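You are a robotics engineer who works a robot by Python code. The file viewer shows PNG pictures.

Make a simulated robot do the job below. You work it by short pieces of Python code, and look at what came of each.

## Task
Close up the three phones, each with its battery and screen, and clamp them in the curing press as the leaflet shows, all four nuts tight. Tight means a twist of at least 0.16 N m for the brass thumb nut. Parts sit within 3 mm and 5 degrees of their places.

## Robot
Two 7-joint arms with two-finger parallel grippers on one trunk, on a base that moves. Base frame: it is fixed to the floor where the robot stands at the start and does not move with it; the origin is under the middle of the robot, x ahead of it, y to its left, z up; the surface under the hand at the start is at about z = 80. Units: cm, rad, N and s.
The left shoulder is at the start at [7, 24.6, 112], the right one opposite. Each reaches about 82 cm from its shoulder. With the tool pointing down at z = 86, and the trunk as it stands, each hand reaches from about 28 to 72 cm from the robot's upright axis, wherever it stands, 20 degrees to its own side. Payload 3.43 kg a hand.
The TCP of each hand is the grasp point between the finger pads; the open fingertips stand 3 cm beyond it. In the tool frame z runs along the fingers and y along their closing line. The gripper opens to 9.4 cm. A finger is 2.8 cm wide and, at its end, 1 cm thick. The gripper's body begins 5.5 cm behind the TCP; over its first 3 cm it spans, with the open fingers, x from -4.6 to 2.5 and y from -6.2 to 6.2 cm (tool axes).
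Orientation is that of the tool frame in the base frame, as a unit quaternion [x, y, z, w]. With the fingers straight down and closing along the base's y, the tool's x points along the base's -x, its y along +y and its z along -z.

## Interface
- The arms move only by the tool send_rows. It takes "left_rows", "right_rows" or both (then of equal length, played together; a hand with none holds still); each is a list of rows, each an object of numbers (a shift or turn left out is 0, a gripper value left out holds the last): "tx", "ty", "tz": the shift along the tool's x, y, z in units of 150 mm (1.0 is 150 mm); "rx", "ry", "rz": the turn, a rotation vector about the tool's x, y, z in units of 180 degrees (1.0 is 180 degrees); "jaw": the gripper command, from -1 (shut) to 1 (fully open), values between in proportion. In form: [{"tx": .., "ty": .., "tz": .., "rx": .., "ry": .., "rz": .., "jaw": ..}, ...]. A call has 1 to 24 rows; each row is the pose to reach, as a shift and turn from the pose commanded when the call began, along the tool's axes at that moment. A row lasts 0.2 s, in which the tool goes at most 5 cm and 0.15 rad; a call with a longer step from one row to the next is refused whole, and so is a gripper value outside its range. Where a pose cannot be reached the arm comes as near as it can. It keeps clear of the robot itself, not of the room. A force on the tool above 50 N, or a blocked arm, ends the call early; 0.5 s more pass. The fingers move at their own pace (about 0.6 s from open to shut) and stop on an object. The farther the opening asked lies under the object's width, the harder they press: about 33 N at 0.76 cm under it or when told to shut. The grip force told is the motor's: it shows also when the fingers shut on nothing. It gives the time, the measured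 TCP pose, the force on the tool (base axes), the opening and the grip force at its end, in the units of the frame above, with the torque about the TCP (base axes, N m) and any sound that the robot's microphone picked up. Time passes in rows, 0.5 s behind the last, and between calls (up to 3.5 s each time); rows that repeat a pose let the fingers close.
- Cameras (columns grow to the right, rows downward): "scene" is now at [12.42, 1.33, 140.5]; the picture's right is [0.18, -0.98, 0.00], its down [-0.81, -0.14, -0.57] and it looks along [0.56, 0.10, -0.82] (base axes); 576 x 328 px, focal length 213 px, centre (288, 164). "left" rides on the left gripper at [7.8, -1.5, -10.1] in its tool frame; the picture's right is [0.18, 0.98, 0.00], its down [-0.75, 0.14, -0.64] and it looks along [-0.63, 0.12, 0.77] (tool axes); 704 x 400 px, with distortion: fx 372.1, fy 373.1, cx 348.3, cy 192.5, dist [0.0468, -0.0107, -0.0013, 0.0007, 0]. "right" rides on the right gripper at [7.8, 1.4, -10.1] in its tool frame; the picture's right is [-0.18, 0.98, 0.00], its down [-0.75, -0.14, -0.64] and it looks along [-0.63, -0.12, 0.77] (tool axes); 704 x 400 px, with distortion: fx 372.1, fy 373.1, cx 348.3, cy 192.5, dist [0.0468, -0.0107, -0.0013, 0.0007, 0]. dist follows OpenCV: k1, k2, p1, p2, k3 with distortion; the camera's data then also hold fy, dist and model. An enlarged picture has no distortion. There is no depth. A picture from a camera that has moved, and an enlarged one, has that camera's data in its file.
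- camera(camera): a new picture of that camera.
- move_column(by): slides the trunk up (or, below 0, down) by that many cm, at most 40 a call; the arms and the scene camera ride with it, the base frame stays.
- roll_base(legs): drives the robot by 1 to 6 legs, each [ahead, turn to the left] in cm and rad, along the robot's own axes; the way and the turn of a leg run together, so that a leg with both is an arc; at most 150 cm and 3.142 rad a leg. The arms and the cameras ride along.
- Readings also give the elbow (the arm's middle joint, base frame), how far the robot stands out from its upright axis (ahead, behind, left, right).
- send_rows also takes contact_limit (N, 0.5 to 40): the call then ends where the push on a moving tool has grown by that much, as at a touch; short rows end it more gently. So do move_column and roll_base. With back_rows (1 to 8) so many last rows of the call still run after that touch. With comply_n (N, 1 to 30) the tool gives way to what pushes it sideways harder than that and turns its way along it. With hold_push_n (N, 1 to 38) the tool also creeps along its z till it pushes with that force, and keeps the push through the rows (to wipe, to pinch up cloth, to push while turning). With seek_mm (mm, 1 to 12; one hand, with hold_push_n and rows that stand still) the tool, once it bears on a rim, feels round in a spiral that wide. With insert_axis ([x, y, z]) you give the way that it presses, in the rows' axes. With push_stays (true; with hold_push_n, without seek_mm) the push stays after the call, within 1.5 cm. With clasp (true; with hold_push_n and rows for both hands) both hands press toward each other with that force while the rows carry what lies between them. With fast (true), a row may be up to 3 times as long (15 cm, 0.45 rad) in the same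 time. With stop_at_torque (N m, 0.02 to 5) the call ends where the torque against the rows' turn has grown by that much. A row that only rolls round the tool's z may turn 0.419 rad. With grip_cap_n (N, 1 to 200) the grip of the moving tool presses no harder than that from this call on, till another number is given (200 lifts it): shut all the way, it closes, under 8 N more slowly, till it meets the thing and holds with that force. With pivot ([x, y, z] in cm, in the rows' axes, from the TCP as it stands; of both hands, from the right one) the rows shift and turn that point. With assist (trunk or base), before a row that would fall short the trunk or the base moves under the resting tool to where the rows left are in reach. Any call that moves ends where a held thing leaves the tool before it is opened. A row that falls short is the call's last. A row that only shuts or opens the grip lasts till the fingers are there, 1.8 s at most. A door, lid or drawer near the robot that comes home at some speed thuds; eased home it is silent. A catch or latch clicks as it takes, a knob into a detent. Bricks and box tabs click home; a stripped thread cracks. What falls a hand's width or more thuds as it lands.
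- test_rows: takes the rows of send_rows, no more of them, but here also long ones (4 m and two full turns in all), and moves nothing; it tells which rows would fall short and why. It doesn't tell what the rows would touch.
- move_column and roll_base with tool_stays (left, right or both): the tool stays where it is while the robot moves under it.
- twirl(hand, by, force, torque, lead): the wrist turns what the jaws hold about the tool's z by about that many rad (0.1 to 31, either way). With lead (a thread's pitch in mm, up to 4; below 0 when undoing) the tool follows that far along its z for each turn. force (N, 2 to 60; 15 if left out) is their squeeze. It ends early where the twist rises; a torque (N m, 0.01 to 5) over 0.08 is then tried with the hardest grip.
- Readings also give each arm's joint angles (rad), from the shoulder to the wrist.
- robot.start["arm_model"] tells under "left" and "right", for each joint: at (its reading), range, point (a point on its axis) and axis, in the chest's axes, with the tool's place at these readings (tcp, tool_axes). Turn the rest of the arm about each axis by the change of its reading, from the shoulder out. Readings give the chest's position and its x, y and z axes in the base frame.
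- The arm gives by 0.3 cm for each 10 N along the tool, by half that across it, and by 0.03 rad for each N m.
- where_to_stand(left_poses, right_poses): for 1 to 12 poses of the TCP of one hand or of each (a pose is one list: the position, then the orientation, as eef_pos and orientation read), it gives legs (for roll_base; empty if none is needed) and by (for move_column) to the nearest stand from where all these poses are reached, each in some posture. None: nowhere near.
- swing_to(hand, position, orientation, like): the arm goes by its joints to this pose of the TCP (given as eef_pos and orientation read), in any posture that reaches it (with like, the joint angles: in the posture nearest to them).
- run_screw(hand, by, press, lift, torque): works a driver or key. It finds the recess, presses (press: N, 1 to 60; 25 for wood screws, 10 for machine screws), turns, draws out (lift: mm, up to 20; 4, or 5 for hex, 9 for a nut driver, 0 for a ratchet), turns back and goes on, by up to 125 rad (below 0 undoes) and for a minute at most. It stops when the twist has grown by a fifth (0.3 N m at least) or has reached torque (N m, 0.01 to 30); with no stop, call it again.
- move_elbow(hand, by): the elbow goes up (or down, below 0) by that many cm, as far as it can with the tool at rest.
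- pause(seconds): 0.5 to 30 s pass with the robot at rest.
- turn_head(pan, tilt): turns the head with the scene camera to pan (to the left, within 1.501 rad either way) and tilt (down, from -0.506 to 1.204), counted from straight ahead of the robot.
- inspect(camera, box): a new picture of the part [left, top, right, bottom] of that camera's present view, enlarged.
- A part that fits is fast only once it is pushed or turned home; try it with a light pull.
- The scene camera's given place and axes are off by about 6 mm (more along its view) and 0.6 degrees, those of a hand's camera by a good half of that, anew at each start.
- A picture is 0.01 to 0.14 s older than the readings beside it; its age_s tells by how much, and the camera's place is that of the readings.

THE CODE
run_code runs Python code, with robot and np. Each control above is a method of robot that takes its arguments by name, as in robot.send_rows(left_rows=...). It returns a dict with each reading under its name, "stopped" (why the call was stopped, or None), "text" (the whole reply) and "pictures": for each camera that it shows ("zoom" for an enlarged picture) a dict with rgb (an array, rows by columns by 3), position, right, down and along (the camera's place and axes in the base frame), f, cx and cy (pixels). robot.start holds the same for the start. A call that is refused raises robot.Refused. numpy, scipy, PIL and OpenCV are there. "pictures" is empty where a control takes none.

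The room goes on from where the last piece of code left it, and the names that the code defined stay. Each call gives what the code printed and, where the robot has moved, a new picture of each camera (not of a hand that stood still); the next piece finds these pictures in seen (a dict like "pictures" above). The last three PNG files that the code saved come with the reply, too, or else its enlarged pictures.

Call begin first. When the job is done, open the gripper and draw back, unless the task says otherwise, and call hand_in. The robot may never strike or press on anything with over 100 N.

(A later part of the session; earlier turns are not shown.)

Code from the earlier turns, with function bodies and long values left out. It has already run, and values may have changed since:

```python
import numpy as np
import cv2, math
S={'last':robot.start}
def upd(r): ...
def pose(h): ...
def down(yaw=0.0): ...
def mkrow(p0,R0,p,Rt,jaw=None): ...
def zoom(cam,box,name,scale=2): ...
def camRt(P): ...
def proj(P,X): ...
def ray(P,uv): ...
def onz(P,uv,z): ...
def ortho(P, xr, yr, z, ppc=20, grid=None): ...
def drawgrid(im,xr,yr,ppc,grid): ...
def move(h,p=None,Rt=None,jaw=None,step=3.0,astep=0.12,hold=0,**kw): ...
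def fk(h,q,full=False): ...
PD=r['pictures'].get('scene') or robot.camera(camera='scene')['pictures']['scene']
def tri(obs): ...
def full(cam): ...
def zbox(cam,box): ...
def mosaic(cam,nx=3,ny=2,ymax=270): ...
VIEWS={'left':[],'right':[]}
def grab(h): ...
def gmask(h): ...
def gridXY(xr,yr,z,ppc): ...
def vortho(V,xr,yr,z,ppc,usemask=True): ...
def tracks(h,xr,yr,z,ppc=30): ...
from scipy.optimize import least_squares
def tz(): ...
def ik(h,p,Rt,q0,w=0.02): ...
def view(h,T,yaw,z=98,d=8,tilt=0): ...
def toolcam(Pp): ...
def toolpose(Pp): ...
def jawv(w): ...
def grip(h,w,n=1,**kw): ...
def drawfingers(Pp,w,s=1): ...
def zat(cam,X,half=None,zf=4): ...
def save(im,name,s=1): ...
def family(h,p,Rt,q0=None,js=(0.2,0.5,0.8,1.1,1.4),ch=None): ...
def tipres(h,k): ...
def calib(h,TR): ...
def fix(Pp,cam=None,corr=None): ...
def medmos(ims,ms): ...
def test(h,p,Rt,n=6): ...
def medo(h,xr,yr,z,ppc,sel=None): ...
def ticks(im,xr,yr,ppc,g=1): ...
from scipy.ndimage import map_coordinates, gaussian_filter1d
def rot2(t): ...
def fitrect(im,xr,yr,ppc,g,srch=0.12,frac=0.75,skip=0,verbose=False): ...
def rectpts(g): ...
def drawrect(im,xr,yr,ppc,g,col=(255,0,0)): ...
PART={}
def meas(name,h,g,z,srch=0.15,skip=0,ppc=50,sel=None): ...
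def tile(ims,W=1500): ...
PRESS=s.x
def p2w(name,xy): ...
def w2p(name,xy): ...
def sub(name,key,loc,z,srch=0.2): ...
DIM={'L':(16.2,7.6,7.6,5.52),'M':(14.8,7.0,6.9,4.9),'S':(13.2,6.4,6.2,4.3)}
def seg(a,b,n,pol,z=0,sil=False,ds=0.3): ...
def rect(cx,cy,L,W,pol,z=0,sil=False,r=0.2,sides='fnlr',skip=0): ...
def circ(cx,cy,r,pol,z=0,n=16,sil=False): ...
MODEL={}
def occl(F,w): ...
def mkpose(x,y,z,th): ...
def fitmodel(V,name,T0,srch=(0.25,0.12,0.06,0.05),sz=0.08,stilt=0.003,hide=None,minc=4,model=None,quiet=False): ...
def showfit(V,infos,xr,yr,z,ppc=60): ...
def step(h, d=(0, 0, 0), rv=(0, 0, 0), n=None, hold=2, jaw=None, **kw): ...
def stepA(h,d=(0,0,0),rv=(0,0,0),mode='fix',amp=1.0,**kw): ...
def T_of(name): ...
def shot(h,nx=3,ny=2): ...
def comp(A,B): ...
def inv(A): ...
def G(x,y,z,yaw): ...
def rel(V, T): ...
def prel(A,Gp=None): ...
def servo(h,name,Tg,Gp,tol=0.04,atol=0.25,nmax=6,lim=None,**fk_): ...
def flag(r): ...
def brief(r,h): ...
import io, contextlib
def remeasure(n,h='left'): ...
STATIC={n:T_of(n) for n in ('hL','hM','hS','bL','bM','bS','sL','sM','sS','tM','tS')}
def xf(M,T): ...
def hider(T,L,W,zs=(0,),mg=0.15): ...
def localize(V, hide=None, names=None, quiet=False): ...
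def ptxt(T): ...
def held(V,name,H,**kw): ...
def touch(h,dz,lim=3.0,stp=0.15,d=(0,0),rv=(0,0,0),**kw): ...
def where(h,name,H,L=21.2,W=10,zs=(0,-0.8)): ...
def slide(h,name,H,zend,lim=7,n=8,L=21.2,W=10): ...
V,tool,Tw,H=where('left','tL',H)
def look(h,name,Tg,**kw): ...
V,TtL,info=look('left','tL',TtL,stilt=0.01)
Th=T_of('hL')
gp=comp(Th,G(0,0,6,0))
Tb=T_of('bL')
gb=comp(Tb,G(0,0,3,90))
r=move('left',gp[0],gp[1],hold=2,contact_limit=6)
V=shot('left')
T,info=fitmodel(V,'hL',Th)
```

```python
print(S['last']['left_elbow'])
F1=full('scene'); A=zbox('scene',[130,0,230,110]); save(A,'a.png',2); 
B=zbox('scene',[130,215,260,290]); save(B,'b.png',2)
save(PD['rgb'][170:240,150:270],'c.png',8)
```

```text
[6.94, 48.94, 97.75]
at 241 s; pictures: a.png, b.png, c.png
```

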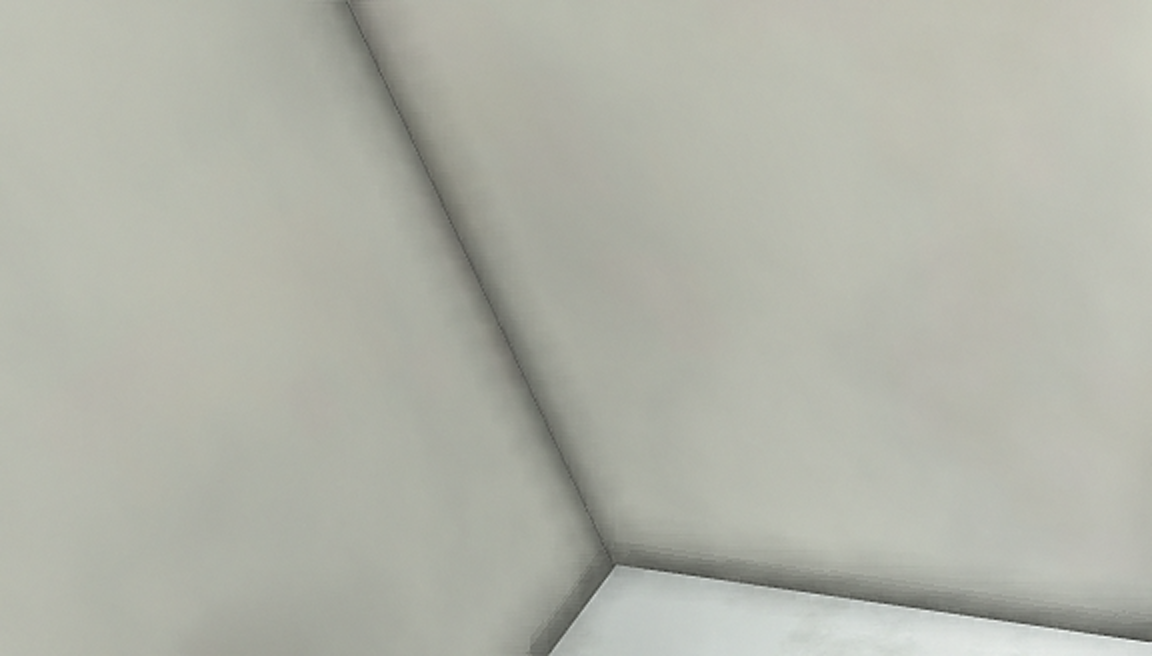

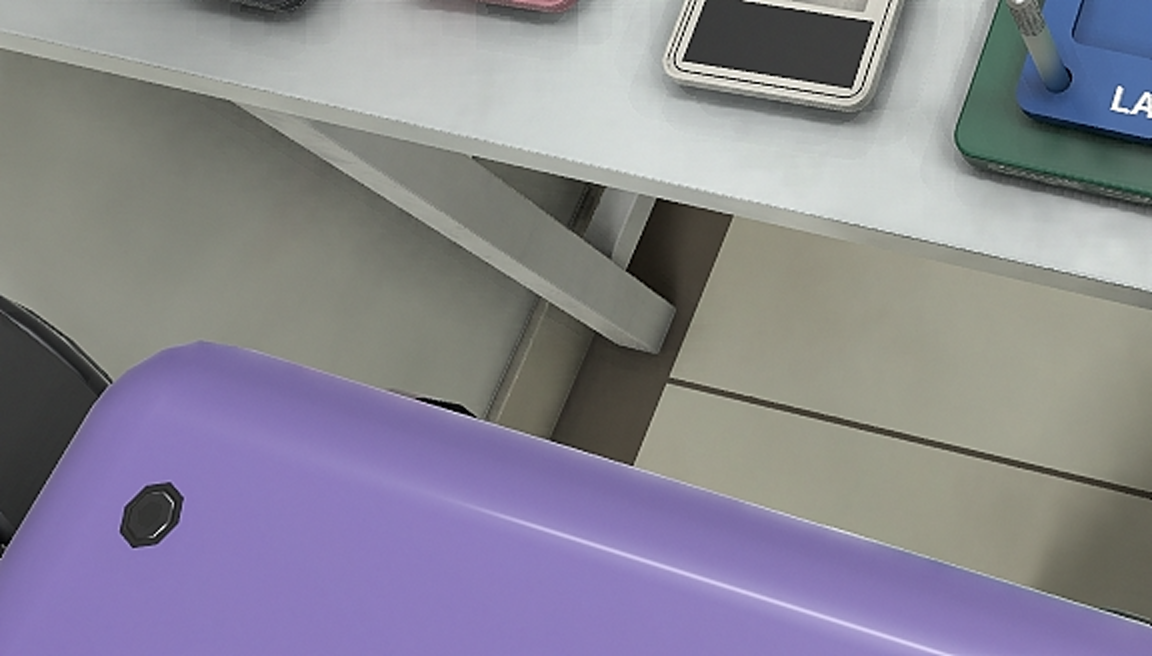

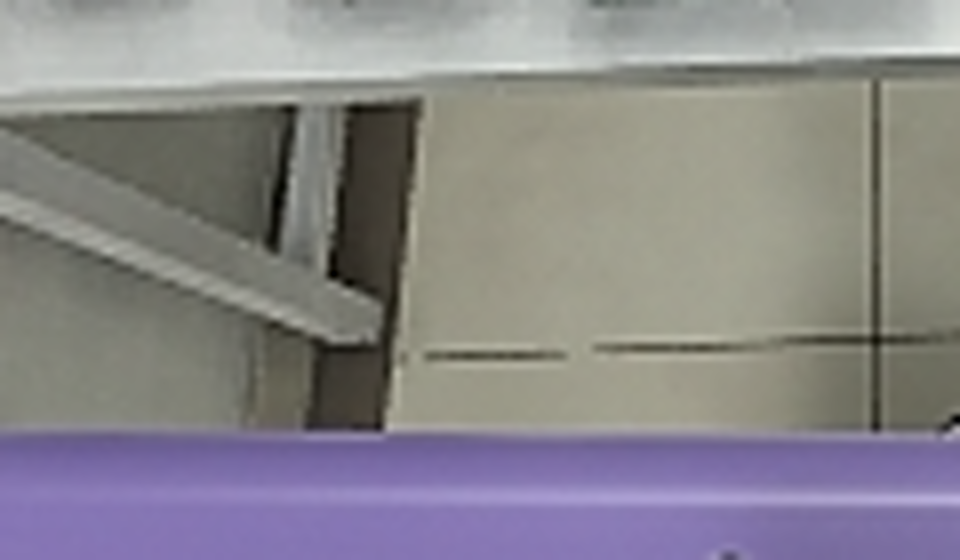

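```python
print('skirting foot',onz(B,np.array([[552,440],[594,335]])/2,0.).round(1), 'leg foot',onz(B,np.array([[657,353],[675,307]])/2,0.).round(1))
print('table corner',onz(A,np.array([[617,564],[548,655]])/2,80.).round(1))
c,d=ray(A,np.array([350,3])/2); print(c,d/d[0]); c,d=ray(A,np.array([605,550])/2); print(c,d/d[0])
for i in (12,13,11):
    Vv=VIEWS['left'][i]
print(onz(fix(VIEWS['left'][12]['full']),np.array([[310,329],[700,320],[892,314]])/1.5,80.).round(2))
```

```text
skirting foot [[24.9 62.7  0. ]
 [31.8 63.2  0. ]] leg foot [[31.8 58.3  0. ]
 [34.9 58.5  0. ]]
table corner [[82.5 63.6 80. ]
 [72.6 63.4 80. ]]
[ 19.08   1.86 140.37] [ 1.          0.97400721 -0.41054695]
[ 19.08   1.86 140.37] [ 1.          0.98132006 -0.93385581]
[[69.8  65.33 80.  ]
 [41.17 63.88 80.  ]
 [27.97 63.04 80.  ]]
at 241 s; pictures: none, as the robot has not moved
```

```python
r=upd(robot.move_elbow(hand='left',by=33)); flag(r); print(r['left_elbow'],r['left_joint angles'],r['stands out'],r['left_eef_pos'])
r=grip('left',8.5,2)
V,T,info=servo('left','hL',Th,G(0,0,3.9,0),tol=0.08,atol=0.35,lim=4)
print(S['last']['left_elbow'],S['last']['left_joint angles'])
save(showfit(V,[info],(30,50),(38,58),81.13,40),'a.png')
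```

```text
>> left hand out of reach, approached as far as the arm can: row 1
[10.71, 50.72, 124.21] [0.394, 2.094, 2.29, 2.182, -1.038, -1.164, 0.59] [43.6, 27.2, 57.6, 56.3] [38.98, 47.34, 87.42]
  err [ 0.079  0.034 -2.309] [-0.19 -0.13  0.03] inl 156 / 169
  err [-0.049 -0.101  0.131] [-0.01 -0.02  0.19] inl 167 / 172
  err [ 0.049  0.036 -0.026] [-0.11 -0.07 -0.37] inl 165 / 174
  err [0.033 0.003 0.011] [-0.02 -0.01  0.2 ] inl 167 / 173
[11.67, 51.44, 122.61] [0.372, 2.04, 2.264, 2.162, -1.114, -1.131, 0.611]
at 248 s; pictures: scene, left, a.png
```

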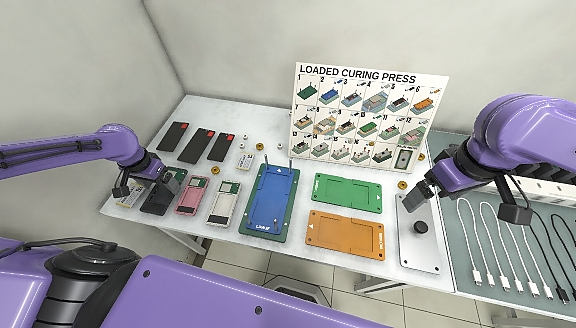

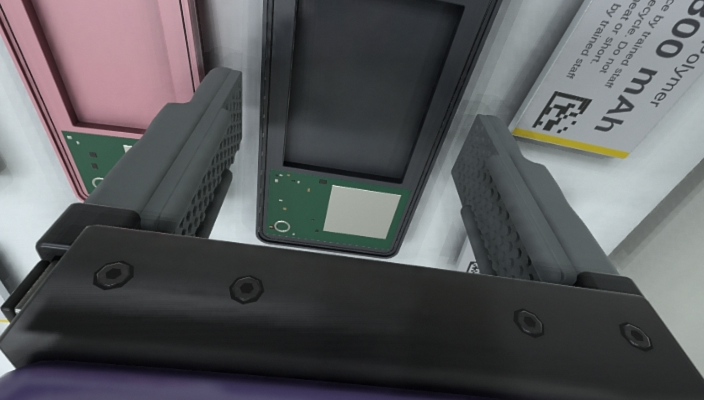

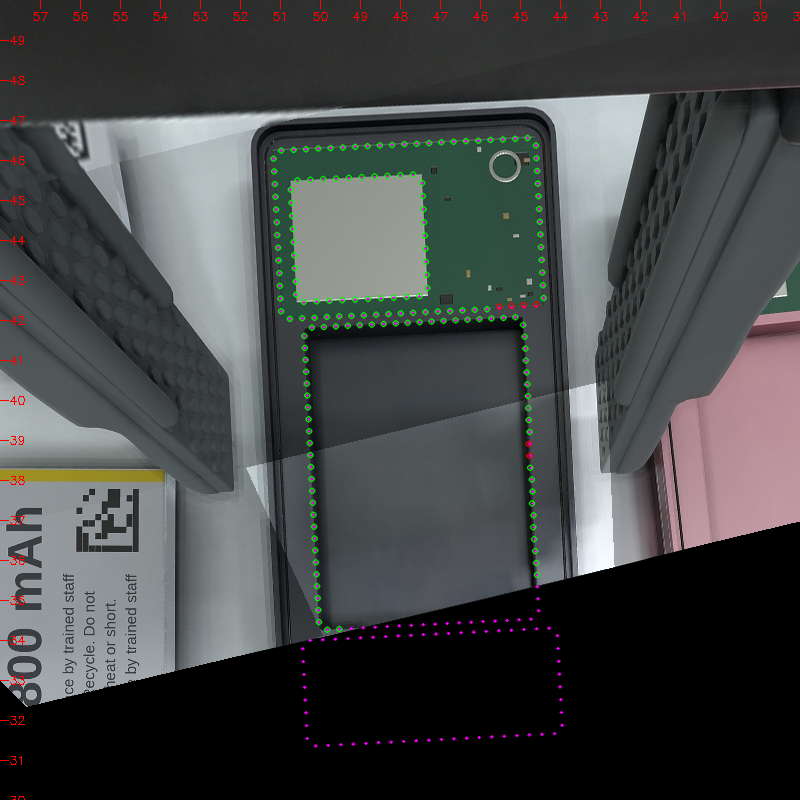

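```python
V,T,info=servo('left','hL',Th,G(0,0,2.69,0),tol=0.06,atol=0.3,lim=4)
r=grip('left',0,2,grip_cap_n=20); r=grip('left',0,3); brief(r,'left')
V=shot('left'); T,info=fitmodel(V,'hL',T,stilt=0.01); H=inv(rel(V,T)); print(prel(inv(H)))
del STATIC['hL']
r=step('left',(0,0,2),n=5,hold=3); brief(r,'left')
V=shot('left'); T,H,info=held(V,'hL',H); print(prel(inv(H)))
save(showfit(V,[info],(30,50),(38,58),T[0][2],40),'a.png')
```

```text
err [ 0.029  0.004 -1.199] [-0.   -0.02  0.21] inl 164 / 173
  err [-0.075 -0.031 -0.027] [-0.04 -0.04  0.15] inl 137 / 142
  err [ 0.051 -0.044  0.011] [ 0.31  0.55 -0.35] inl 141 / 148
  err [-0.039  0.062  0.022] [-0.03 -0.06  0.2 ] inl 137 / 144
  err [-0.015 -0.047 -0.055] [ 0.02 -0.1   0.2 ] inl 133 / 144
left p [38.93, 47.42, 83.84] F [-0.6, 0.3, 0.9] M [-0.05, -0.02, -0.01] w 7.54 gf 20.0
hL c [39.065 47.597 81.173] ypr [2.84 0.23 0.13] n 141 / 144 inl 137 med 0.004 sd [0.006 0.003 0.009] 0.04
pos [0.025 0.019 2.725] rot [-0.14 -0.02 -0.19]
left p [38.98, 47.39, 85.91] F [0.3, -0.4, -0.6] M [-0.05, 0.02, 0.0] w 7.54 gf 19.9
pos [0.025 0.02  2.724] rot [-0.16 -0.02 -0.2 ]
at 255 s; pictures: scene, left, a.png
```

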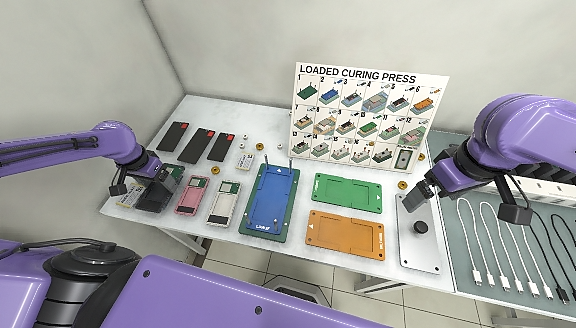

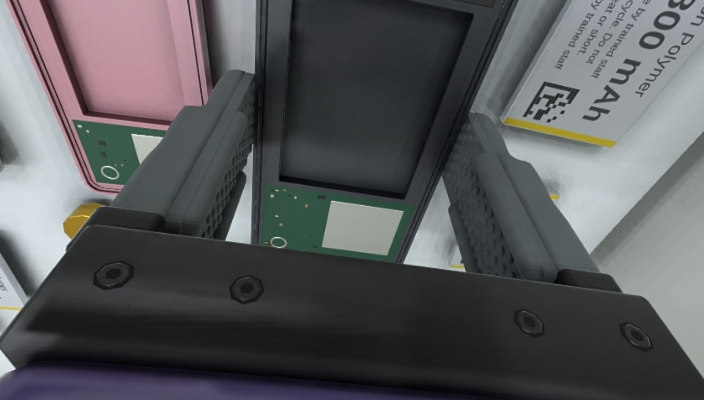

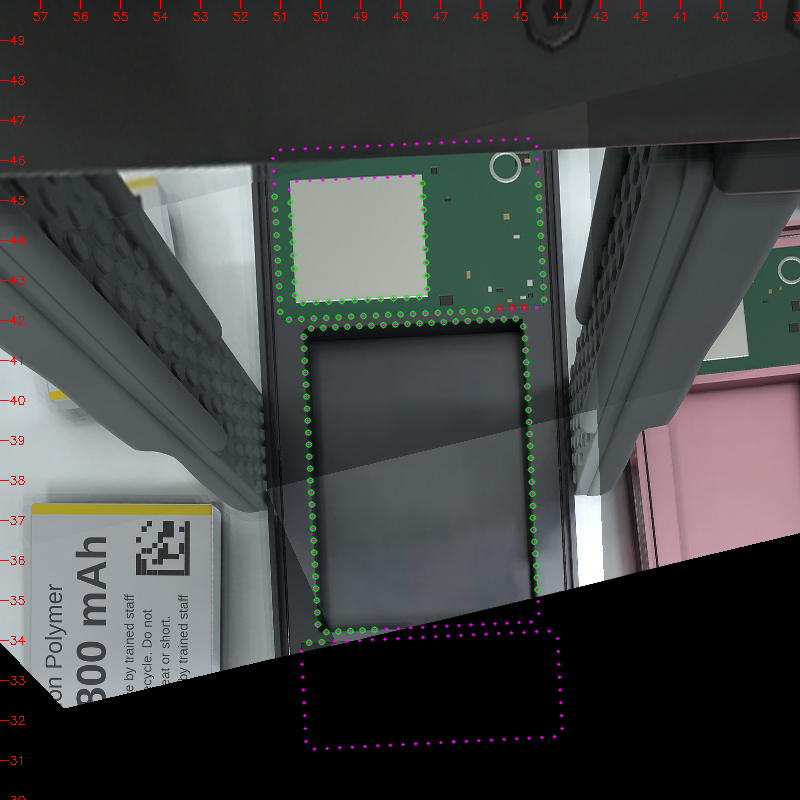

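```python
SHAPE={}
for k_,(L,W,bl,bw) in DIM.items():
    SHAPE['h'+k_]=(L,W,(0.15,-0.55)); SHAPE['s'+k_]=(L-0.4,W-0.4,(0,-0.3)); SHAPE['b'+k_]=(bl-0.16,bw-0.16,(0,-0.4)); SHAPE['t'+k_]=(21.2,10,(0,-0.9))
def hider(T,L,W,zs=(0,),mg=0.06):
    def f(X,cam):
        Xl=T[1].inv().apply(X-T[0]); cl=T[1].inv().apply(cam-T[0]); o=np.zeros(len(X),bool)
        for z in zs:
            Y=cl+(Xl-cl)*((z-cl[2])/(Xl[:,2]-cl[2]))[:,None]; o|=(np.abs(Y[:,0])<L/2+mg)&(np.abs(Y[:,1])<W/2+mg)&(Xl[:,2]<max(zs))
        return o
    return f
def where(h,name,H,refit=True,names=None,hk={}):
    V=shot(h)
    if refit: T,H,info=held(V,name,H,**hk)
    else: T=comp(toolpose(V['full']),H); info=None
    tool,Tm,inf2=localize(V,hider(T,*SHAPE[name]),quiet=True,names=names); Tw=comp(tool,H)
    V['infos']=[info,inf2]; V['Tm']=Tm
    return V,tool,Tw,H
def perr(Tw,Tt):
    E=comp(inv(Tt),Tw); return E[0],np.degrees(E[1].as_rotvec())
def align(h,name,H,Tt,tol=0.03,atol=0.12,ztol=0.08,ttol=0.35,nmax=8,lim=3,gain=0.8,**kw):
    for it in range(nmax+1):
        V,tool,Tw,H=where(h,name,H,**kw); e,a=perr(Tw,Tt); i2=V['infos'][1]
        print('  off',e.round(3),a.round(2),'| H',prel(inv(H)),'| map',None if i2 is None else ((np.abs(i2['e'])<0.025).sum(),i2['sd'][:3].round(3)))
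        if (np.abs(e[:2]).max()<tol and abs(a[2])<atol and abs(e[2])<ztol and np.abs(a[:2]).max()<ttol) or it==nmax: break
        tg=comp(Tt,inv(H)); d=tg[0]-tool[0]; rv=(tg[1]*tool[1].inv()).as_rotvec(); g=1.0 if np.abs(d).max()>0.25 else gain
        r=step(h,d*g,rv*g,contact_limit=lim)
        if r['stopped']: brief(r,h); break
    return V,tool,Tw,H
def up(T,dz): return T[0]+[0,0,dz],T[1]
def flat(T,z=None): return mkpose(T[0][0],T[0][1],T[0][2] if z is None else z,T[1].as_euler('ZYX',degrees=True)[0])
def carry(h,H,Tt,zc=95.5,zh=None,via=None):
    p,Rt=pose(h); tg=comp(Tt,inv(H))
    r=move(h,[p[0],p[1],zc],Rt,step=2)
    if via is not None: r=move(h,[via[0],via[1],zc],tg[1],step=2.5,astep=0.1)
    r=move(h,[tg[0][0],tg[0][1],zc],tg[1],step=2.5,astep=0.1,hold=1); print(r[h+'_joint angles'],r[h+'_elbow'])
    return r
Tgt=flat(TtL,TtL[0][2]+0.2)   # seated deck pose
carry('left',H,Tgt)
V,tool,Tw,H=align('left','hL',H,up(Tgt,9),tol=0.15,atol=0.5,ztol=0.3,ttol=0.6)
r=touch('left',7.5,3,0.4)
V,tool,Tw,H=align('left','hL',H,up(Tgt,0.65))
save(showfit(V,V['infos'],(36,54),(3,28),82.3,45),'a.png')
```

```text
[1.199, 0.859, 2.021, 2.239, -0.796, -2.334, 2.225] [33.84, 44.93, 105.84]
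  off [0.147 0.247 1.185] [-0.28 -0.23  0.06] | H pos [ 0.042 -0.005  2.762] rot [ 0.01  0.38 -0.09] | map (np.int64(267), array([0.002, 0.004, 0.004]))
  off [0.041 0.054 0.008] [ 0.27 -0.17  0.07] | H pos [ 0.043 -0.005  2.765] rot [ 0.01  0.42 -0.08] | map (np.int64(254), array([0.002, 0.004, 0.004]))
left p [44.73, 14.14, 86.63] F [0.4, 1.1, -1.0] M [0.01, 0.02, 0.0] w 7.54 gf 20.3
  off [-0.026 -0.025  0.771] [0.44 0.3  0.18] | H pos [0.032 0.018 2.723] rot [-0.16 -0.07 -0.2 ] | map (np.int64(177), array([0.003, 0.004, 0.004]))
  off [ 0.015 -0.039  0.043] [-0.1   0.22  0.2 ] | H pos [0.033 0.014 2.724] rot [-0.13 -0.05 -0.21] | map (np.int64(156), array([0.003, 0.004, 0.004]))
  off [ 0.001 -0.04   0.026] [ 0.   -0.18 -0.34] | H pos [0.03  0.016 2.718] rot [-0.14 -0.13 -0.21] | map (np.int64(155), array([0.003, 0.004, 0.004]))
  off [ 0.015  0.069 -0.008] [ 0.05 -0.18  0.16] | H pos [0.03  0.017 2.718] rot [-0.15 -0.14 -0.21] | map (np.int64(156), array([0.003, 0.004, 0.004]))
  off [-0.002  0.05  -0.042] [-0.04  0.3   0.19] | H pos [0.031 0.017 2.721] rot [-0.15 -0.09 -0.22] | map (np.int64(153), array([0.003, 0.004, 0.004]))
  off [-0.039  0.032  0.049] [ 0.05 -0.2  -0.36] | H pos [0.03  0.016 2.723] rot [-0.14 -0.1  -0.21] | map (np.int64(158), array([0.003, 0.004, 0.004]))
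  off [-0.022  0.036  0.104] [-0.04  0.4   0.16] | H pos [0.031 0.017 2.717] rot [-0.14 -0.14 -0.21] | map (np.int64(155), array([0.003, 0.004, 0.004]))
  off [ 0.006 -0.077 -0.027] [ 0.05 -0.12  0.15] | H pos [0.031 0.017 2.72 ] rot [-0.16 -0.12 -0.21] | map (np.int64(157), array([0.003, 0.004, 0.004]))
  off [0.001 0.033 0.031] [ 0.06 -0.13  0.16] | H pos [0.032 0.015 2.718] rot [-0.14 -0.12 -0.21] | map (np.int64(157), array([0.003, 0.004, 0.004]))
at 272 s; pictures: scene, left, a.png
```

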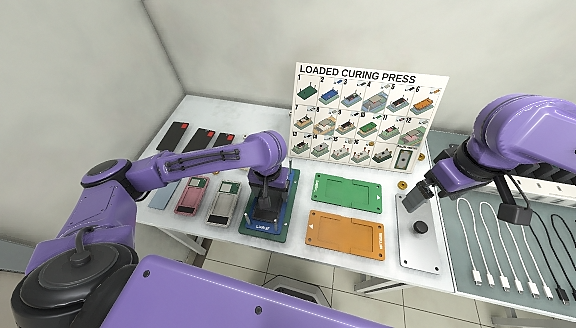

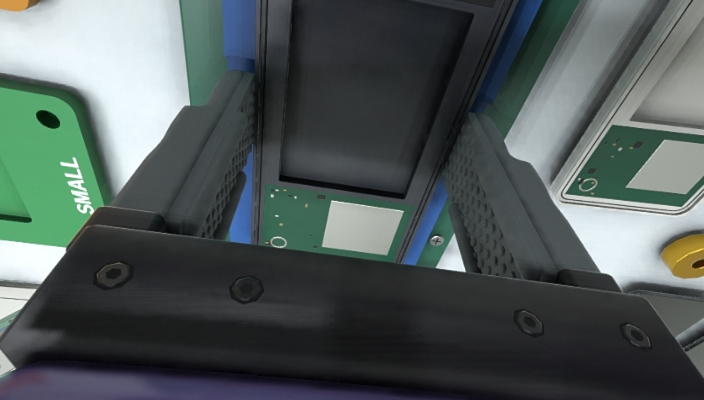

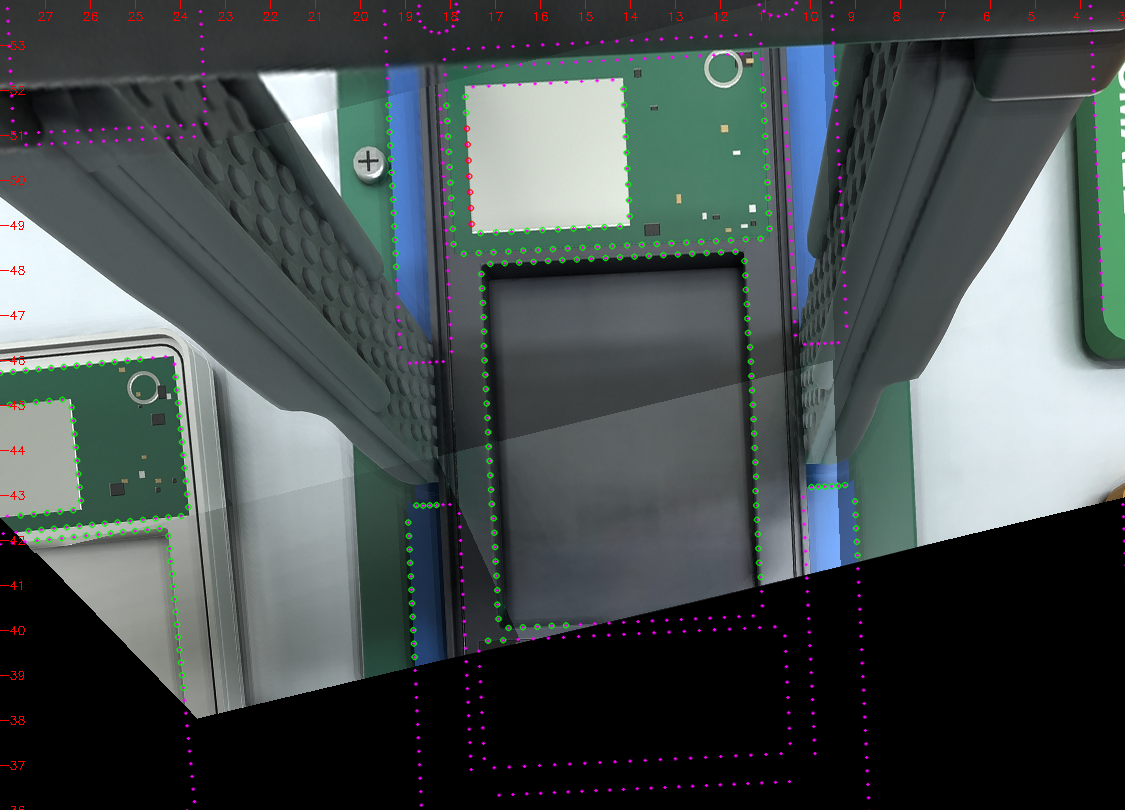

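```python
def rep(h,name,H,Tt,**kw):
    V,tool,Tw,H=where(h,name,H,**kw); e,a=perr(Tw,Tt); i2=V['infos'][1]
    print('  off',e.round(3),a.round(2),'| H',prel(inv(H)),'| map',None if i2 is None else (np.abs(i2['e'])<0.025).sum()); return V,tool,Tw,H
r=touch('left',0.9,3,0.05,d=(0,-0.025))
V,tool,Tw,H=rep('left','hL',H,Tgt)
save(showfit(V,V['infos'],(36,54),(3,28),82.3,45),'a.png')
```

```text
STOPPED: stopped in row 17 (left hand): the force on the tool changed by as much as was asked; the commanded pose now l
left p [44.76, 14.2, 85.21] F [-0.1, 1.1, -0.4] M [0.04, 0.05, 0.03] w 7.54 gf 19.9
  off [-0.045 -0.019  0.031] [ 0.1  -0.12  0.18] | H pos [0.031 0.014 2.72 ] rot [-0.12 -0.11 -0.2 ] | map 126
at 276 s; pictures: scene, left, a.png
```

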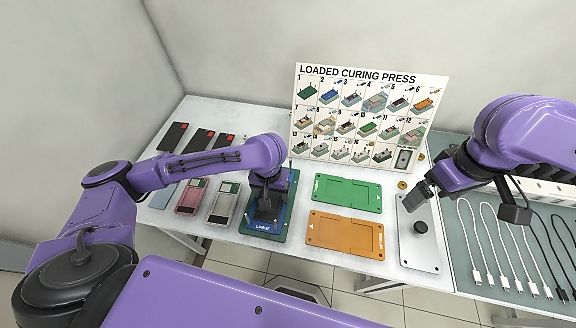

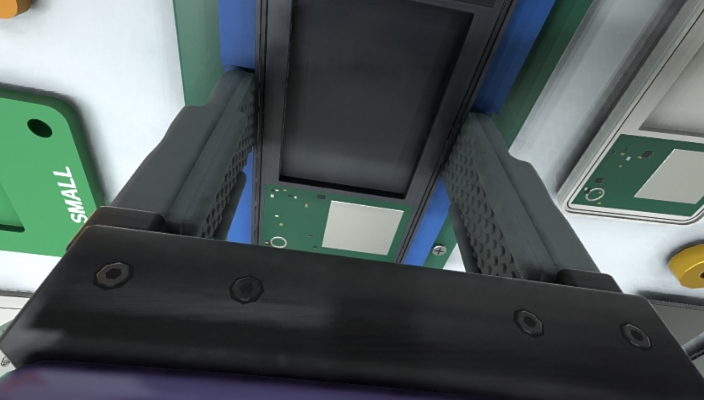

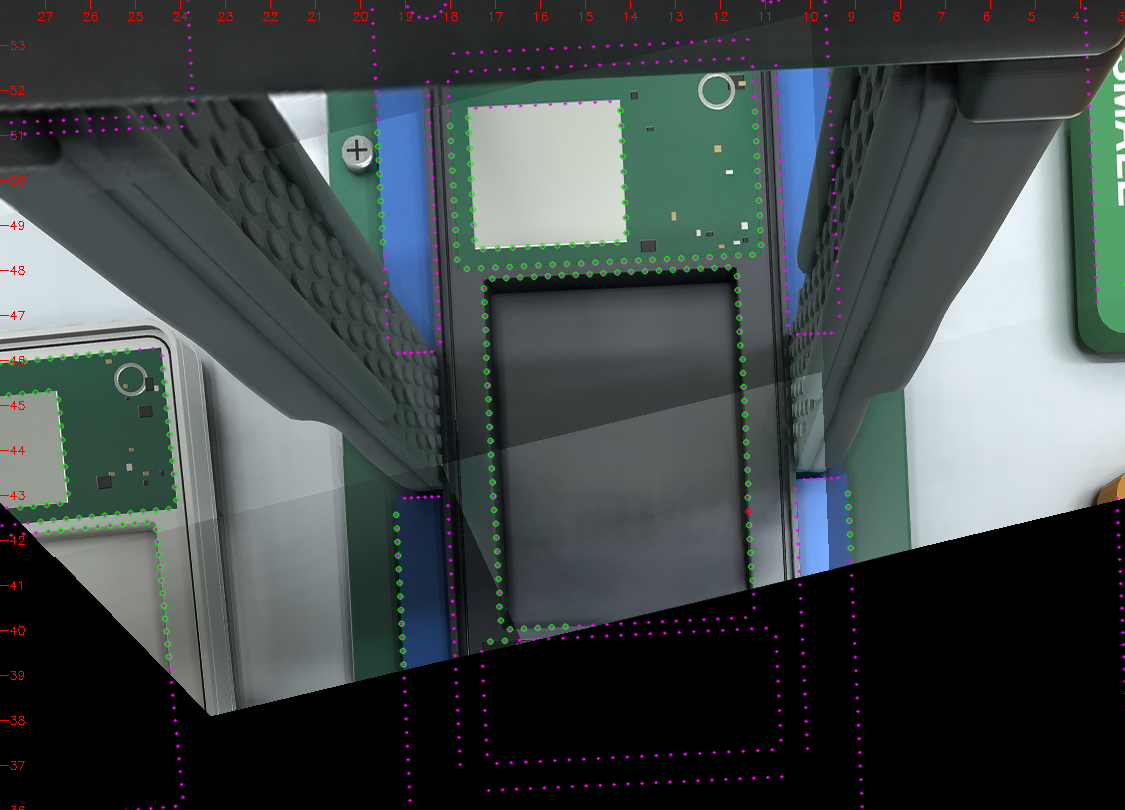

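```python
r=grip('left',8.4,3); brief(r,'left')
r=step('left',(0,0,3),n=4,contact_limit=4)
r=move('left',[43,14.5,93],down(PRESS[2]),jaw=1,hold=2)
# the tray's pocket edges are hidden by the housing now: keep only outer edges, holes and notches
def trayouter(k_):
    M=MODEL['t'+k_]; L,W=DIM[k_][:2]; m=(np.abs(M[:,0])<L/2+0.2)&(np.abs(M[:,1])<W/2+0.45); return M[~m]
MODEL['oL']=trayouter('L'); del STATIC['tL']; 
V,TtL,i1=look('left','oL',TtL,stilt=0.003); STATIC['oL']=TtL
V,ThL,i2=look('left','hL',Tgt,stilt=0.01); print(perr(ThL,TtL))
save(showfit(V,[i1,i2],(36,58),(5,24),82.4,45),'a.png')
```

```text
left p [44.74, 14.16, 85.32] F [-0.1, 0.2, -0.4] M [0.0, -0.01, -0.02] w 8.37 gf 0.0
oL [44.699 14.196 82.281] ypr [ 2.78 -0.01 -0.03] inl (np.int64(133), np.int64(146), array([0.005, 0.004, 0.009])) map 205
hL [44.491 14.171 82.571] ypr [ 2.02 -3.36 -1.04] inl (np.int64(98), np.int64(170), array([0.013, 0.005, 0.022])) map 339
(array([-0.20814096, -0.0141751 ,  0.29007985]), array([-1.03019217, -3.3361331 , -0.79132909]))
at 280 s; pictures: scene, left, a.png
```

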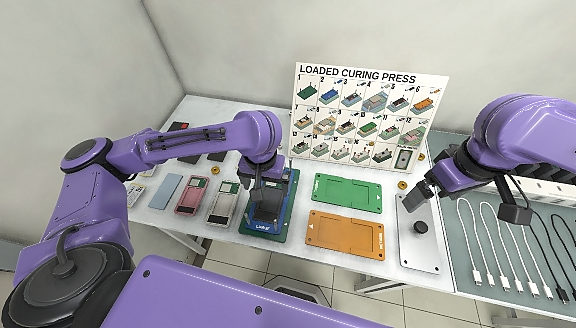

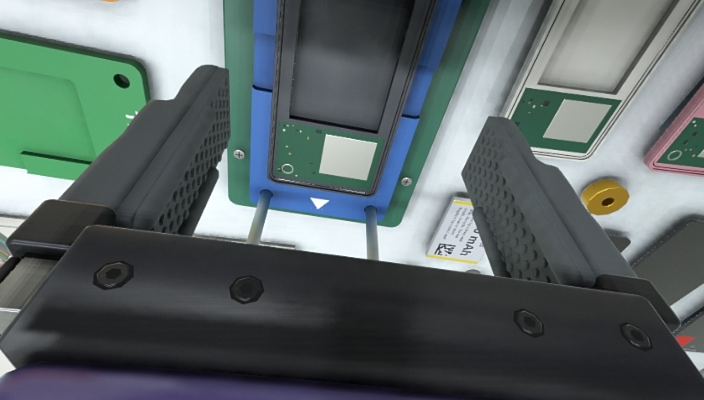

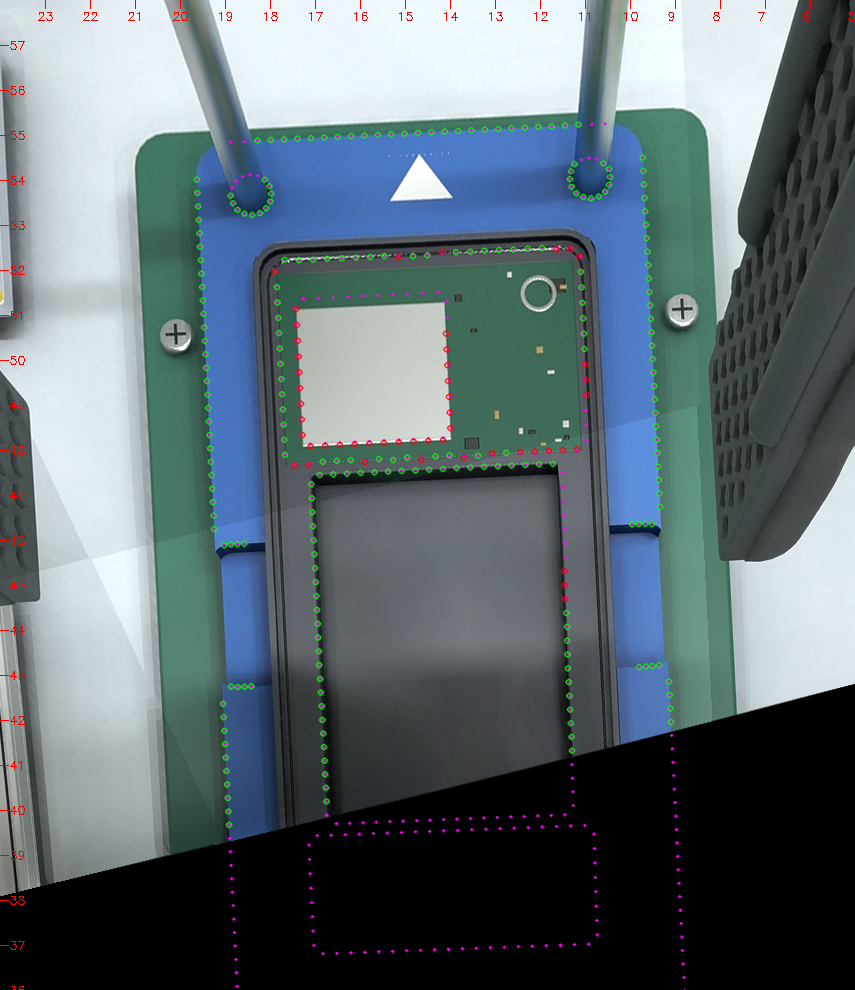

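```python
V,ThL,i2=look('left','hL',Tgt,stilt=0.01,srch=(0.1,0.06,0.05)); print(perr(ThL,TtL))
save(showfit(V,[i2],(36,58),(5,24),82.4,45),'a.png')
```

```text
hL [44.662 14.198 82.435] ypr [ 2.66  0.11 -0.04] inl (np.int64(146), np.int64(171), array([0.009, 0.003, 0.017])) map 338
(array([-0.03690982,  0.00457907,  0.1536426 ]), array([-0.00674198,  0.1213093 , -0.12902429]))
at 280 s; pictures: a.png
```

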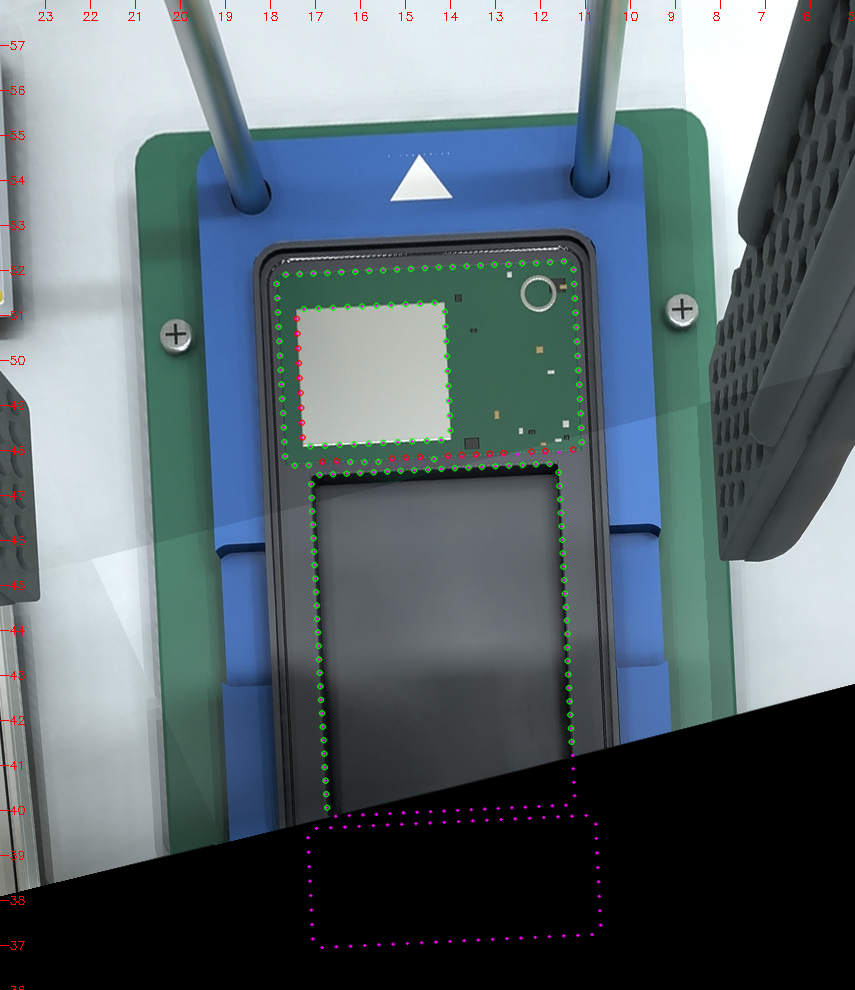

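```python
def hits(V,M,T,s_=0.07,minc=6):
    F=fix(V['full']); tiles=[fix(t) for t in V['tiles']]; cam=camRt(F)[1]; c,Rr=T
    X=Rr.apply(M[:,:3])+c; N=Rr.apply(np.c_[M[:,3:5],np.zeros(len(M))]); Tn=np.cross(Rr.apply([0,0,1]),N)
    ok=~((M[:,6]>0)&(np.einsum('ij,ij->i',N,cam-X)>-0.3)); Y=(X-cam)@camRt(F)[0].T; ok&=(Y[:,2]>1)&(np.abs(Y[:,0])<1.0*Y[:,2])&(np.abs(Y[:,1])<0.6*Y[:,2])
    uv=np.round(proj(F,X)).astype(int); ins=(uv[:,0]>=0)&(uv[:,0]<704)&(uv[:,1]>=0)&(uv[:,1]<400); ok&=ins; ok[ins]&=V['occ'][uv[ins,1],uv[ins,0]]==0
    ds=np.arange(-s_-0.04,s_+0.041,0.005); out=[]
    for i in np.where(ok)[0]:
        Gd=X[i]+ds[:,None,None]*N[i]+np.linspace(-0.06,0.06,5)[None,:,None]*Tn[i]
        for t in tiles[::-1]:
            Hh,Ww=t['rgb'].shape[:2]; uv=proj(t,Gd).astype(np.float32)
            if uv.min()<1 or uv[...,0].max()>Ww-2 or uv[...,1].max()>Hh-2: continue
            pr=cv2.remap(t['rgb'],uv[...,0],uv[...,1],cv2.INTER_LINEAR).astype(float).mean(1); g=gaussian_filter1d(pr,2.5,axis=0,order=1)*6.3; gr=np.linalg.norm(g,axis=1)
            if M[i,5]!=0: gr=gr*(g.sum(1)*M[i,5]>0)
            gr[:8]=0; gr[-8:]=0; j=gr.argmax()
            if gr[j]>minc and 8<j<len(ds)-9:
                v=X[i]-cam; out.append((i,ds[j],(v@N[i])/(-v[2])))
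            break
    return out
def segid(M):
    key=[(round(m[3]),round(m[4]),round(m[0]*m[3]+m[1]*m[4],2)) for m in M]; u=sorted(set(key)); return np.array([u.index(k) for k in key]),u
for n in ('hL','hM','hS','sL','sM','sS','bL','bM','bS'):
    M=MODEL[n]; sid,u=segid(M); Hs=np.array([o for Vv in VIEWS['left'] for o in hits(Vv,M,T_of(n))]); txt=[]
    for k_ in range(len(u)):
        m=sid[Hs[:,0].astype(int)]==k_
        if m.sum()<8: txt.append('%s none'%(u[k_],)); continue
        d,t=Hs[m,1],Hs[m,2]
        s=least_squares(lambda x:np.r_[(x[0]+x[1]*t-d)/0.01,x[1]/0.02],[0,0],loss='soft_l1'); txt.append('%s d%.3f z%.3f n%d s%.3f'%(u[k_],s.x[0],s.x[1],m.sum(),np.median(np.abs(s.fun))*0.01))
    print(n); print('\n'.join('   '+t for t in txt))
```

```text
hL
   (-1, 0, np.float64(-3.65)) d0.003 z-0.002 n60 s0.002
   (-1, 0, np.float64(-3.25)) d0.006 z-0.014 n140 s0.003
   (-1, 0, np.float64(4.6)) d0.015 z-0.026 n106 s0.005
   (-1, 0, np.float64(7.5)) d0.008 z-0.020 n88 s0.003
   (0, -1, np.float64(0.38)) d-0.008 z-0.023 n60 s0.003
   (0, -1, np.float64(2.76)) d0.018 z0.057 n196 s0.009
   (0, -1, np.float64(3.2)) d-0.005 z-0.011 n48 s0.002
   (0, -1, np.float64(3.3)) d-0.007 z0.013 n103 s0.006
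   (0, 1, np.float64(2.76)) d0.019 z-0.027 n142 s0.004
   (0, 1, np.float64(2.93)) d-0.018 z0.015 n50 s0.004
   (0, 1, np.float64(3.2)) d0.038 z-0.044 n35 s0.003
   (0, 1, np.float64(3.3)) d0.048 z-0.055 n70 s0.007
   (1, 0, np.float64(-4.85)) d0.001 z-0.018 n117 s0.002
   (1, 0, np.float64(3.0)) d0.002 z-0.007 n119 s0.005
   (1, 0, np.float64(6.7)) d-0.001 z-0.009 n67 s0.004
   (1, 0, np.float64(7.5)) d0.009 z-0.019 n163 s0.005
hM
   (-1, 0, np.float64(-3.31)) d0.009 z-0.013 n102 s0.002
   (-1, 0, np.float64(-2.9)) d-0.003 z-0.003 n219 s0.002
   (-1, 0, np.float64(4.25)) d0.007 z-0.020 n89 s0.005
   (-1, 0, np.float64(6.8)) d-0.006 z-0.000 n66 s0.004
   (0, -1, np.float64(0.4)) d-0.004 z-0.019 n93 s0.002
   (0, -1, np.float64(2.45)) d0.006 z-0.016 n191 s0.004
   (0, -1, np.float64(2.9)) d-0.010 z-0.002 n32 s0.004
   (0, -1, np.float64(3.0)) d-0.001 z0.001 n147 s0.001
   (0, 1, np.float64(2.45)) d0.003 z-0.017 n167 s0.002
   (0, 1, np.float64(2.58)) d0.007 z0.007 n88 s0.005
   (0, 1, np.float64(2.9)) d0.002 z-0.007 n26 s0.002
   (0, 1, np.float64(3.0)) d-0.001 z-0.007 n128 s0.002
   (1, 0, np.float64(-4.5)) d0.000 z0.001 n106 s0.000
   (1, 0, np.float64(2.65)) d0.003 z-0.016 n182 s0.003
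   (1, 0, np.float64(6.0)) d-0.003 z-0.004 n103 s0.006
   (1, 0, np.float64(6.8)) d0.001 z-0.003 n228 s0.003
hS
   (-1, 0, np.float64(-2.95)) d0.001 z-0.014 n57 s0.003
   (-1, 0, np.float64(-2.55)) d-0.004 z-0.009 n128 s0.002
   (-1, 0, np.float64(3.9)) d0.008 z-0.018 n91 s0.004
   (-1, 0, np.float64(6.0)) d-0.003 z-0.010 n77 s0.002
   (0, -1, np.float64(0.39)) d-0.004 z-0.027 n46 s0.003
   (0, -1, np.float64(2.15)) d0.005 z0.007 n129 s0.006
   (0, -1, np.float64(2.6)) d-0.004 z-0.004 n20 s0.002
   (0, -1, np.float64(2.7)) d-0.004 z0.002 n76 s0.001
   (0, 1, np.float64(2.15)) d0.014 z-0.022 n154 s0.004
   (0, 1, np.float64(2.32)) d-0.022 z0.018 n54 s0.003
   (0, 1, np.float64(2.6)) d0.007 z-0.015 n26 s0.002
   (0, 1, np.float64(2.7)) d0.009 z-0.016 n80 s0.003
   (1, 0, np.float64(-4.15)) d0.000 z-0.006 n105 s0.001
   (1, 0, np.float64(2.3)) d0.002 z-0.011 n107 s0.002
   (1, 0, np.float64(5.21)) d-0.002 z-0.009 n58 s0.004
   (1, 0, np.float64(6.0)) d0.003 z-0.013 n119 s0.002
sL
   (-1, 0, np.float64(-5.13)) d0.021 z0.022 n29 s0.003
   (-1, 0, np.float64(7.9)) d-0.022 z-0.003 n27 s0.002
   (0, -1, np.float64(3.09)) d-0.000 z0.002 n33 s0.001
   (0, -1, np.float64(3.6)) d-0.008 z-0.004 n48 s0.003
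   (0, 1, np.float64(-1.39)) d-0.006 z0.014 n31 s0.001
   (0, 1, np.float64(3.6)) d0.013 z-0.027 n310 s0.005
   (1, 0, np.float64(7.23)) d-0.030 z0.034 n25 s0.003
   (1, 0, np.float64(7.9)) d0.003 z0.002 n82 s0.004
sM
   (-1, 0, np.float64(-4.43)) d0.010 z0.009 n15 s0.002
   (-1, 0, np.float64(7.2)) none
   (0, -1, np.float64(2.79)) d0.001 z0.004 n13 s0.002
   (0, -1, np.float64(3.3)) none
   (0, 1, np.float64(-1.09)) d-0.007 z0.024 n20 s0.002
   (0, 1, np.float64(3.3)) d0.018 z-0.025 n182 s0.005
   (1, 0, np.float64(6.53)) d-0.024 z0.034 n15 s0.003
   (1, 0, np.float64(7.2)) d0.014 z-0.008 n59 s0.001
sS
   (-1, 0, np.float64(-3.63)) d0.007 z-0.002 n17 s0.001
   (-1, 0, np.float64(6.4)) none
   (0, -1, np.float64(2.49)) d0.005 z0.010 n27 s0.002
   (0, -1, np.float64(3.0)) d-0.010 z-0.018 n103 s0.001
   (0, 1, np.float64(-0.79)) d-0.011 z0.002 n22 s0.001
   (0, 1, np.float64(3.0)) d0.008 z-0.033 n159 s0.003
   (1, 0, np.float64(5.73)) d-0.016 z0.011 n22 s0.002
   (1, 0, np.float64(6.4)) d0.025 z-0.029 n62 s0.004
bL
   (-1, 0, np.float64(3.43)) d-0.000 z-0.006 n63 s0.002
   (-1, 0, np.float64(3.72)) d-0.002 z0.033 n63 s0.005
   (0, -1, np.float64(2.68)) none
   (0, 1, np.float64(2.68)) d0.025 z-0.011 n79 s0.015
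   (1, 0, np.float64(3.43)) d-0.051 z-0.001 n47 s0.001
   (1, 0, np.float64(3.72)) d-0.004 z0.013 n46 s0.002
bM
   (-1, 0, np.float64(3.08)) d0.001 z-0.001 n162 s0.001
   (-1, 0, np.float64(3.37)) d-0.032 z-0.000 n14 s0.002
   (0, -1, np.float64(2.37)) d-0.005 z-0.012 n138 s0.006
   (0, 1, np.float64(2.37)) d0.002 z-0.028 n112 s0.003
   (1, 0, np.float64(3.08)) d-0.001 z0.007 n165 s0.003
   (1, 0, np.float64(3.37)) d-0.021 z0.003 n139 s0.011
bS
   (-1, 0, np.float64(2.73)) d0.029 z-0.011 n31 s0.002
   (-1, 0, np.float64(3.02)) none
   (0, -1, np.float64(2.07)) none
   (0, 1, np.float64(2.07)) d0.046 z-0.030 n82 s0.007
   (1, 0, np.float64(2.73)) d0.021 z-0.003 n69 s0.004
   (1, 0, np.float64(3.02)) d-0.003 z-0.040 n58 s0.015
at 280 s; pictures: none, as the robot has not moved
```

```python
for k_,(L,W,bl,bw) in DIM.items():
    M=MODEL['h'+k_]; M[:,2]=-0.012
    if k_=='L':
        m=(np.abs(np.abs(M[:,1])-3.3)<1e-6)&(np.abs(M[:,4])>0); M=M[~m]
        m=(M[:,4]>0)&(np.abs(M[:,1]-2.93)<0.02); M[m,1]-=0.015
    MODEL['h'+k_]=M
    MODEL['s'+k_]=np.array(rect(0,0,L-0.4,W-0.4,0,z=-0.02,sil=True,r=0.6)+rect(L/2-0.2-1.75,-(W/2-0.2-1.35),2.1,1.7,-1,z=0.01))
    MODEL['b'+k_]=np.array(rect(0,0,bl-0.16,bw-0.16,0,z=-0.025,sil=True,r=0.3,sides='lr')+rect(0,0,(bl-0.16)*0.914,bw-0.16,-1,r=0.3,sides='fn',z=0))
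def remeasure(n,h='left',mx=0.015):
    out=[]
    for Vv in VIEWS[h]:
        with contextlib.redirect_stdout(io.StringIO()):
            T_,inf=fitmodel(Vv,n,T_of(n),srch=(0.08,0.06,0.05),sz=0.003,stilt=0.0003,quiet=True)
        if inf is not None and inf['sd'][:2].max()<mx and (np.abs(inf['e'])<0.025).sum()>30: out.append(np.r_[T_[0][:2],T_[1].as_euler('ZYX',degrees=True)[0]])
    if len(out):
        out=np.array(out); print(n,len(out),PART[n][:3].round(3),np.median(out,0).round(3),out.std(0).round(3)); PART[n][:3]=np.median(out,0); STATIC[n]=T_of(n)
for n in ('hM','hS','bL','bM','bS','sL','sM','sS'): remeasure(n)
V,ThL,i2=look('left','hL',Tgt,stilt=0.004,srch=(0.1,0.06,0.05)); print(perr(ThL,TtL)); STATIC['hL']=flat(ThL)
Tb=T_of('bL'); gb=comp(Tb,G(0,0,8,90))
r=move('left',[43,22,97],down(20)); print(r['left_joint angles'],r['left_elbow'],r['stands out'])
test('left',gb[0],gb[1])
r=move('left',[40,40,96],down(70)); print(r['left_joint angles'],r['left_elbow'],r['stands out'])
```

```text
hM 14 [39.914 27.69   5.676] [39.915 27.691  5.671] [0.003 0.002 0.022]
hS 10 [39.677 38.27   6.13 ] [39.677 38.276  6.131] [0.002 0.005 0.036]
bL 3 [34.7   56.581 -0.322] [34.676 56.603 -0.315] [0.002 0.011 0.007]
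bM 9 [55.72  27.243  2.822] [55.72  27.245  2.813] [0.002 0.005 0.057]
bS 1 [44.752 57.125  9.575] [44.744 57.161  9.617] [0. 0. 0.]
sL 6 [57.936 46.669 -0.552] [57.953 46.675 -0.546] [0.005 0.004 0.033]
sM 3 [59.66  57.457  5.88 ] [59.681 57.472  5.855] [0.002 0.002 0.022]
sS 5 [59.558 37.92   2.817] [59.575 37.925  2.816] [0.001 0.003 0.014]
hL [44.67  14.198 82.426] ypr [ 2.54  0.06 -0.12] inl (np.int64(131), np.int64(145), array([0.011, 0.003, 0.018])) map 338
(array([-0.02848093,  0.00343217,  0.14429624]), array([-0.08234489,  0.07029908, -0.24012106]))
[1.196, 1.185, 2.101, 2.368, -0.73, -2.251, 2.304] [26.51, 50.49, 108.79] [43.7, 27.2, 57.5, 56.4]
every row is in reach
[1.131, 1.869, 2.053, 2.327, -0.852, -1.85, 2.293] [8.94, 53.17, 116.06] [43.6, 27.2, 60.1, 56.4]
at 283 s; pictures: scene, left, 988_zoom.png, 989_zoom.png, 990_zoom.png
```

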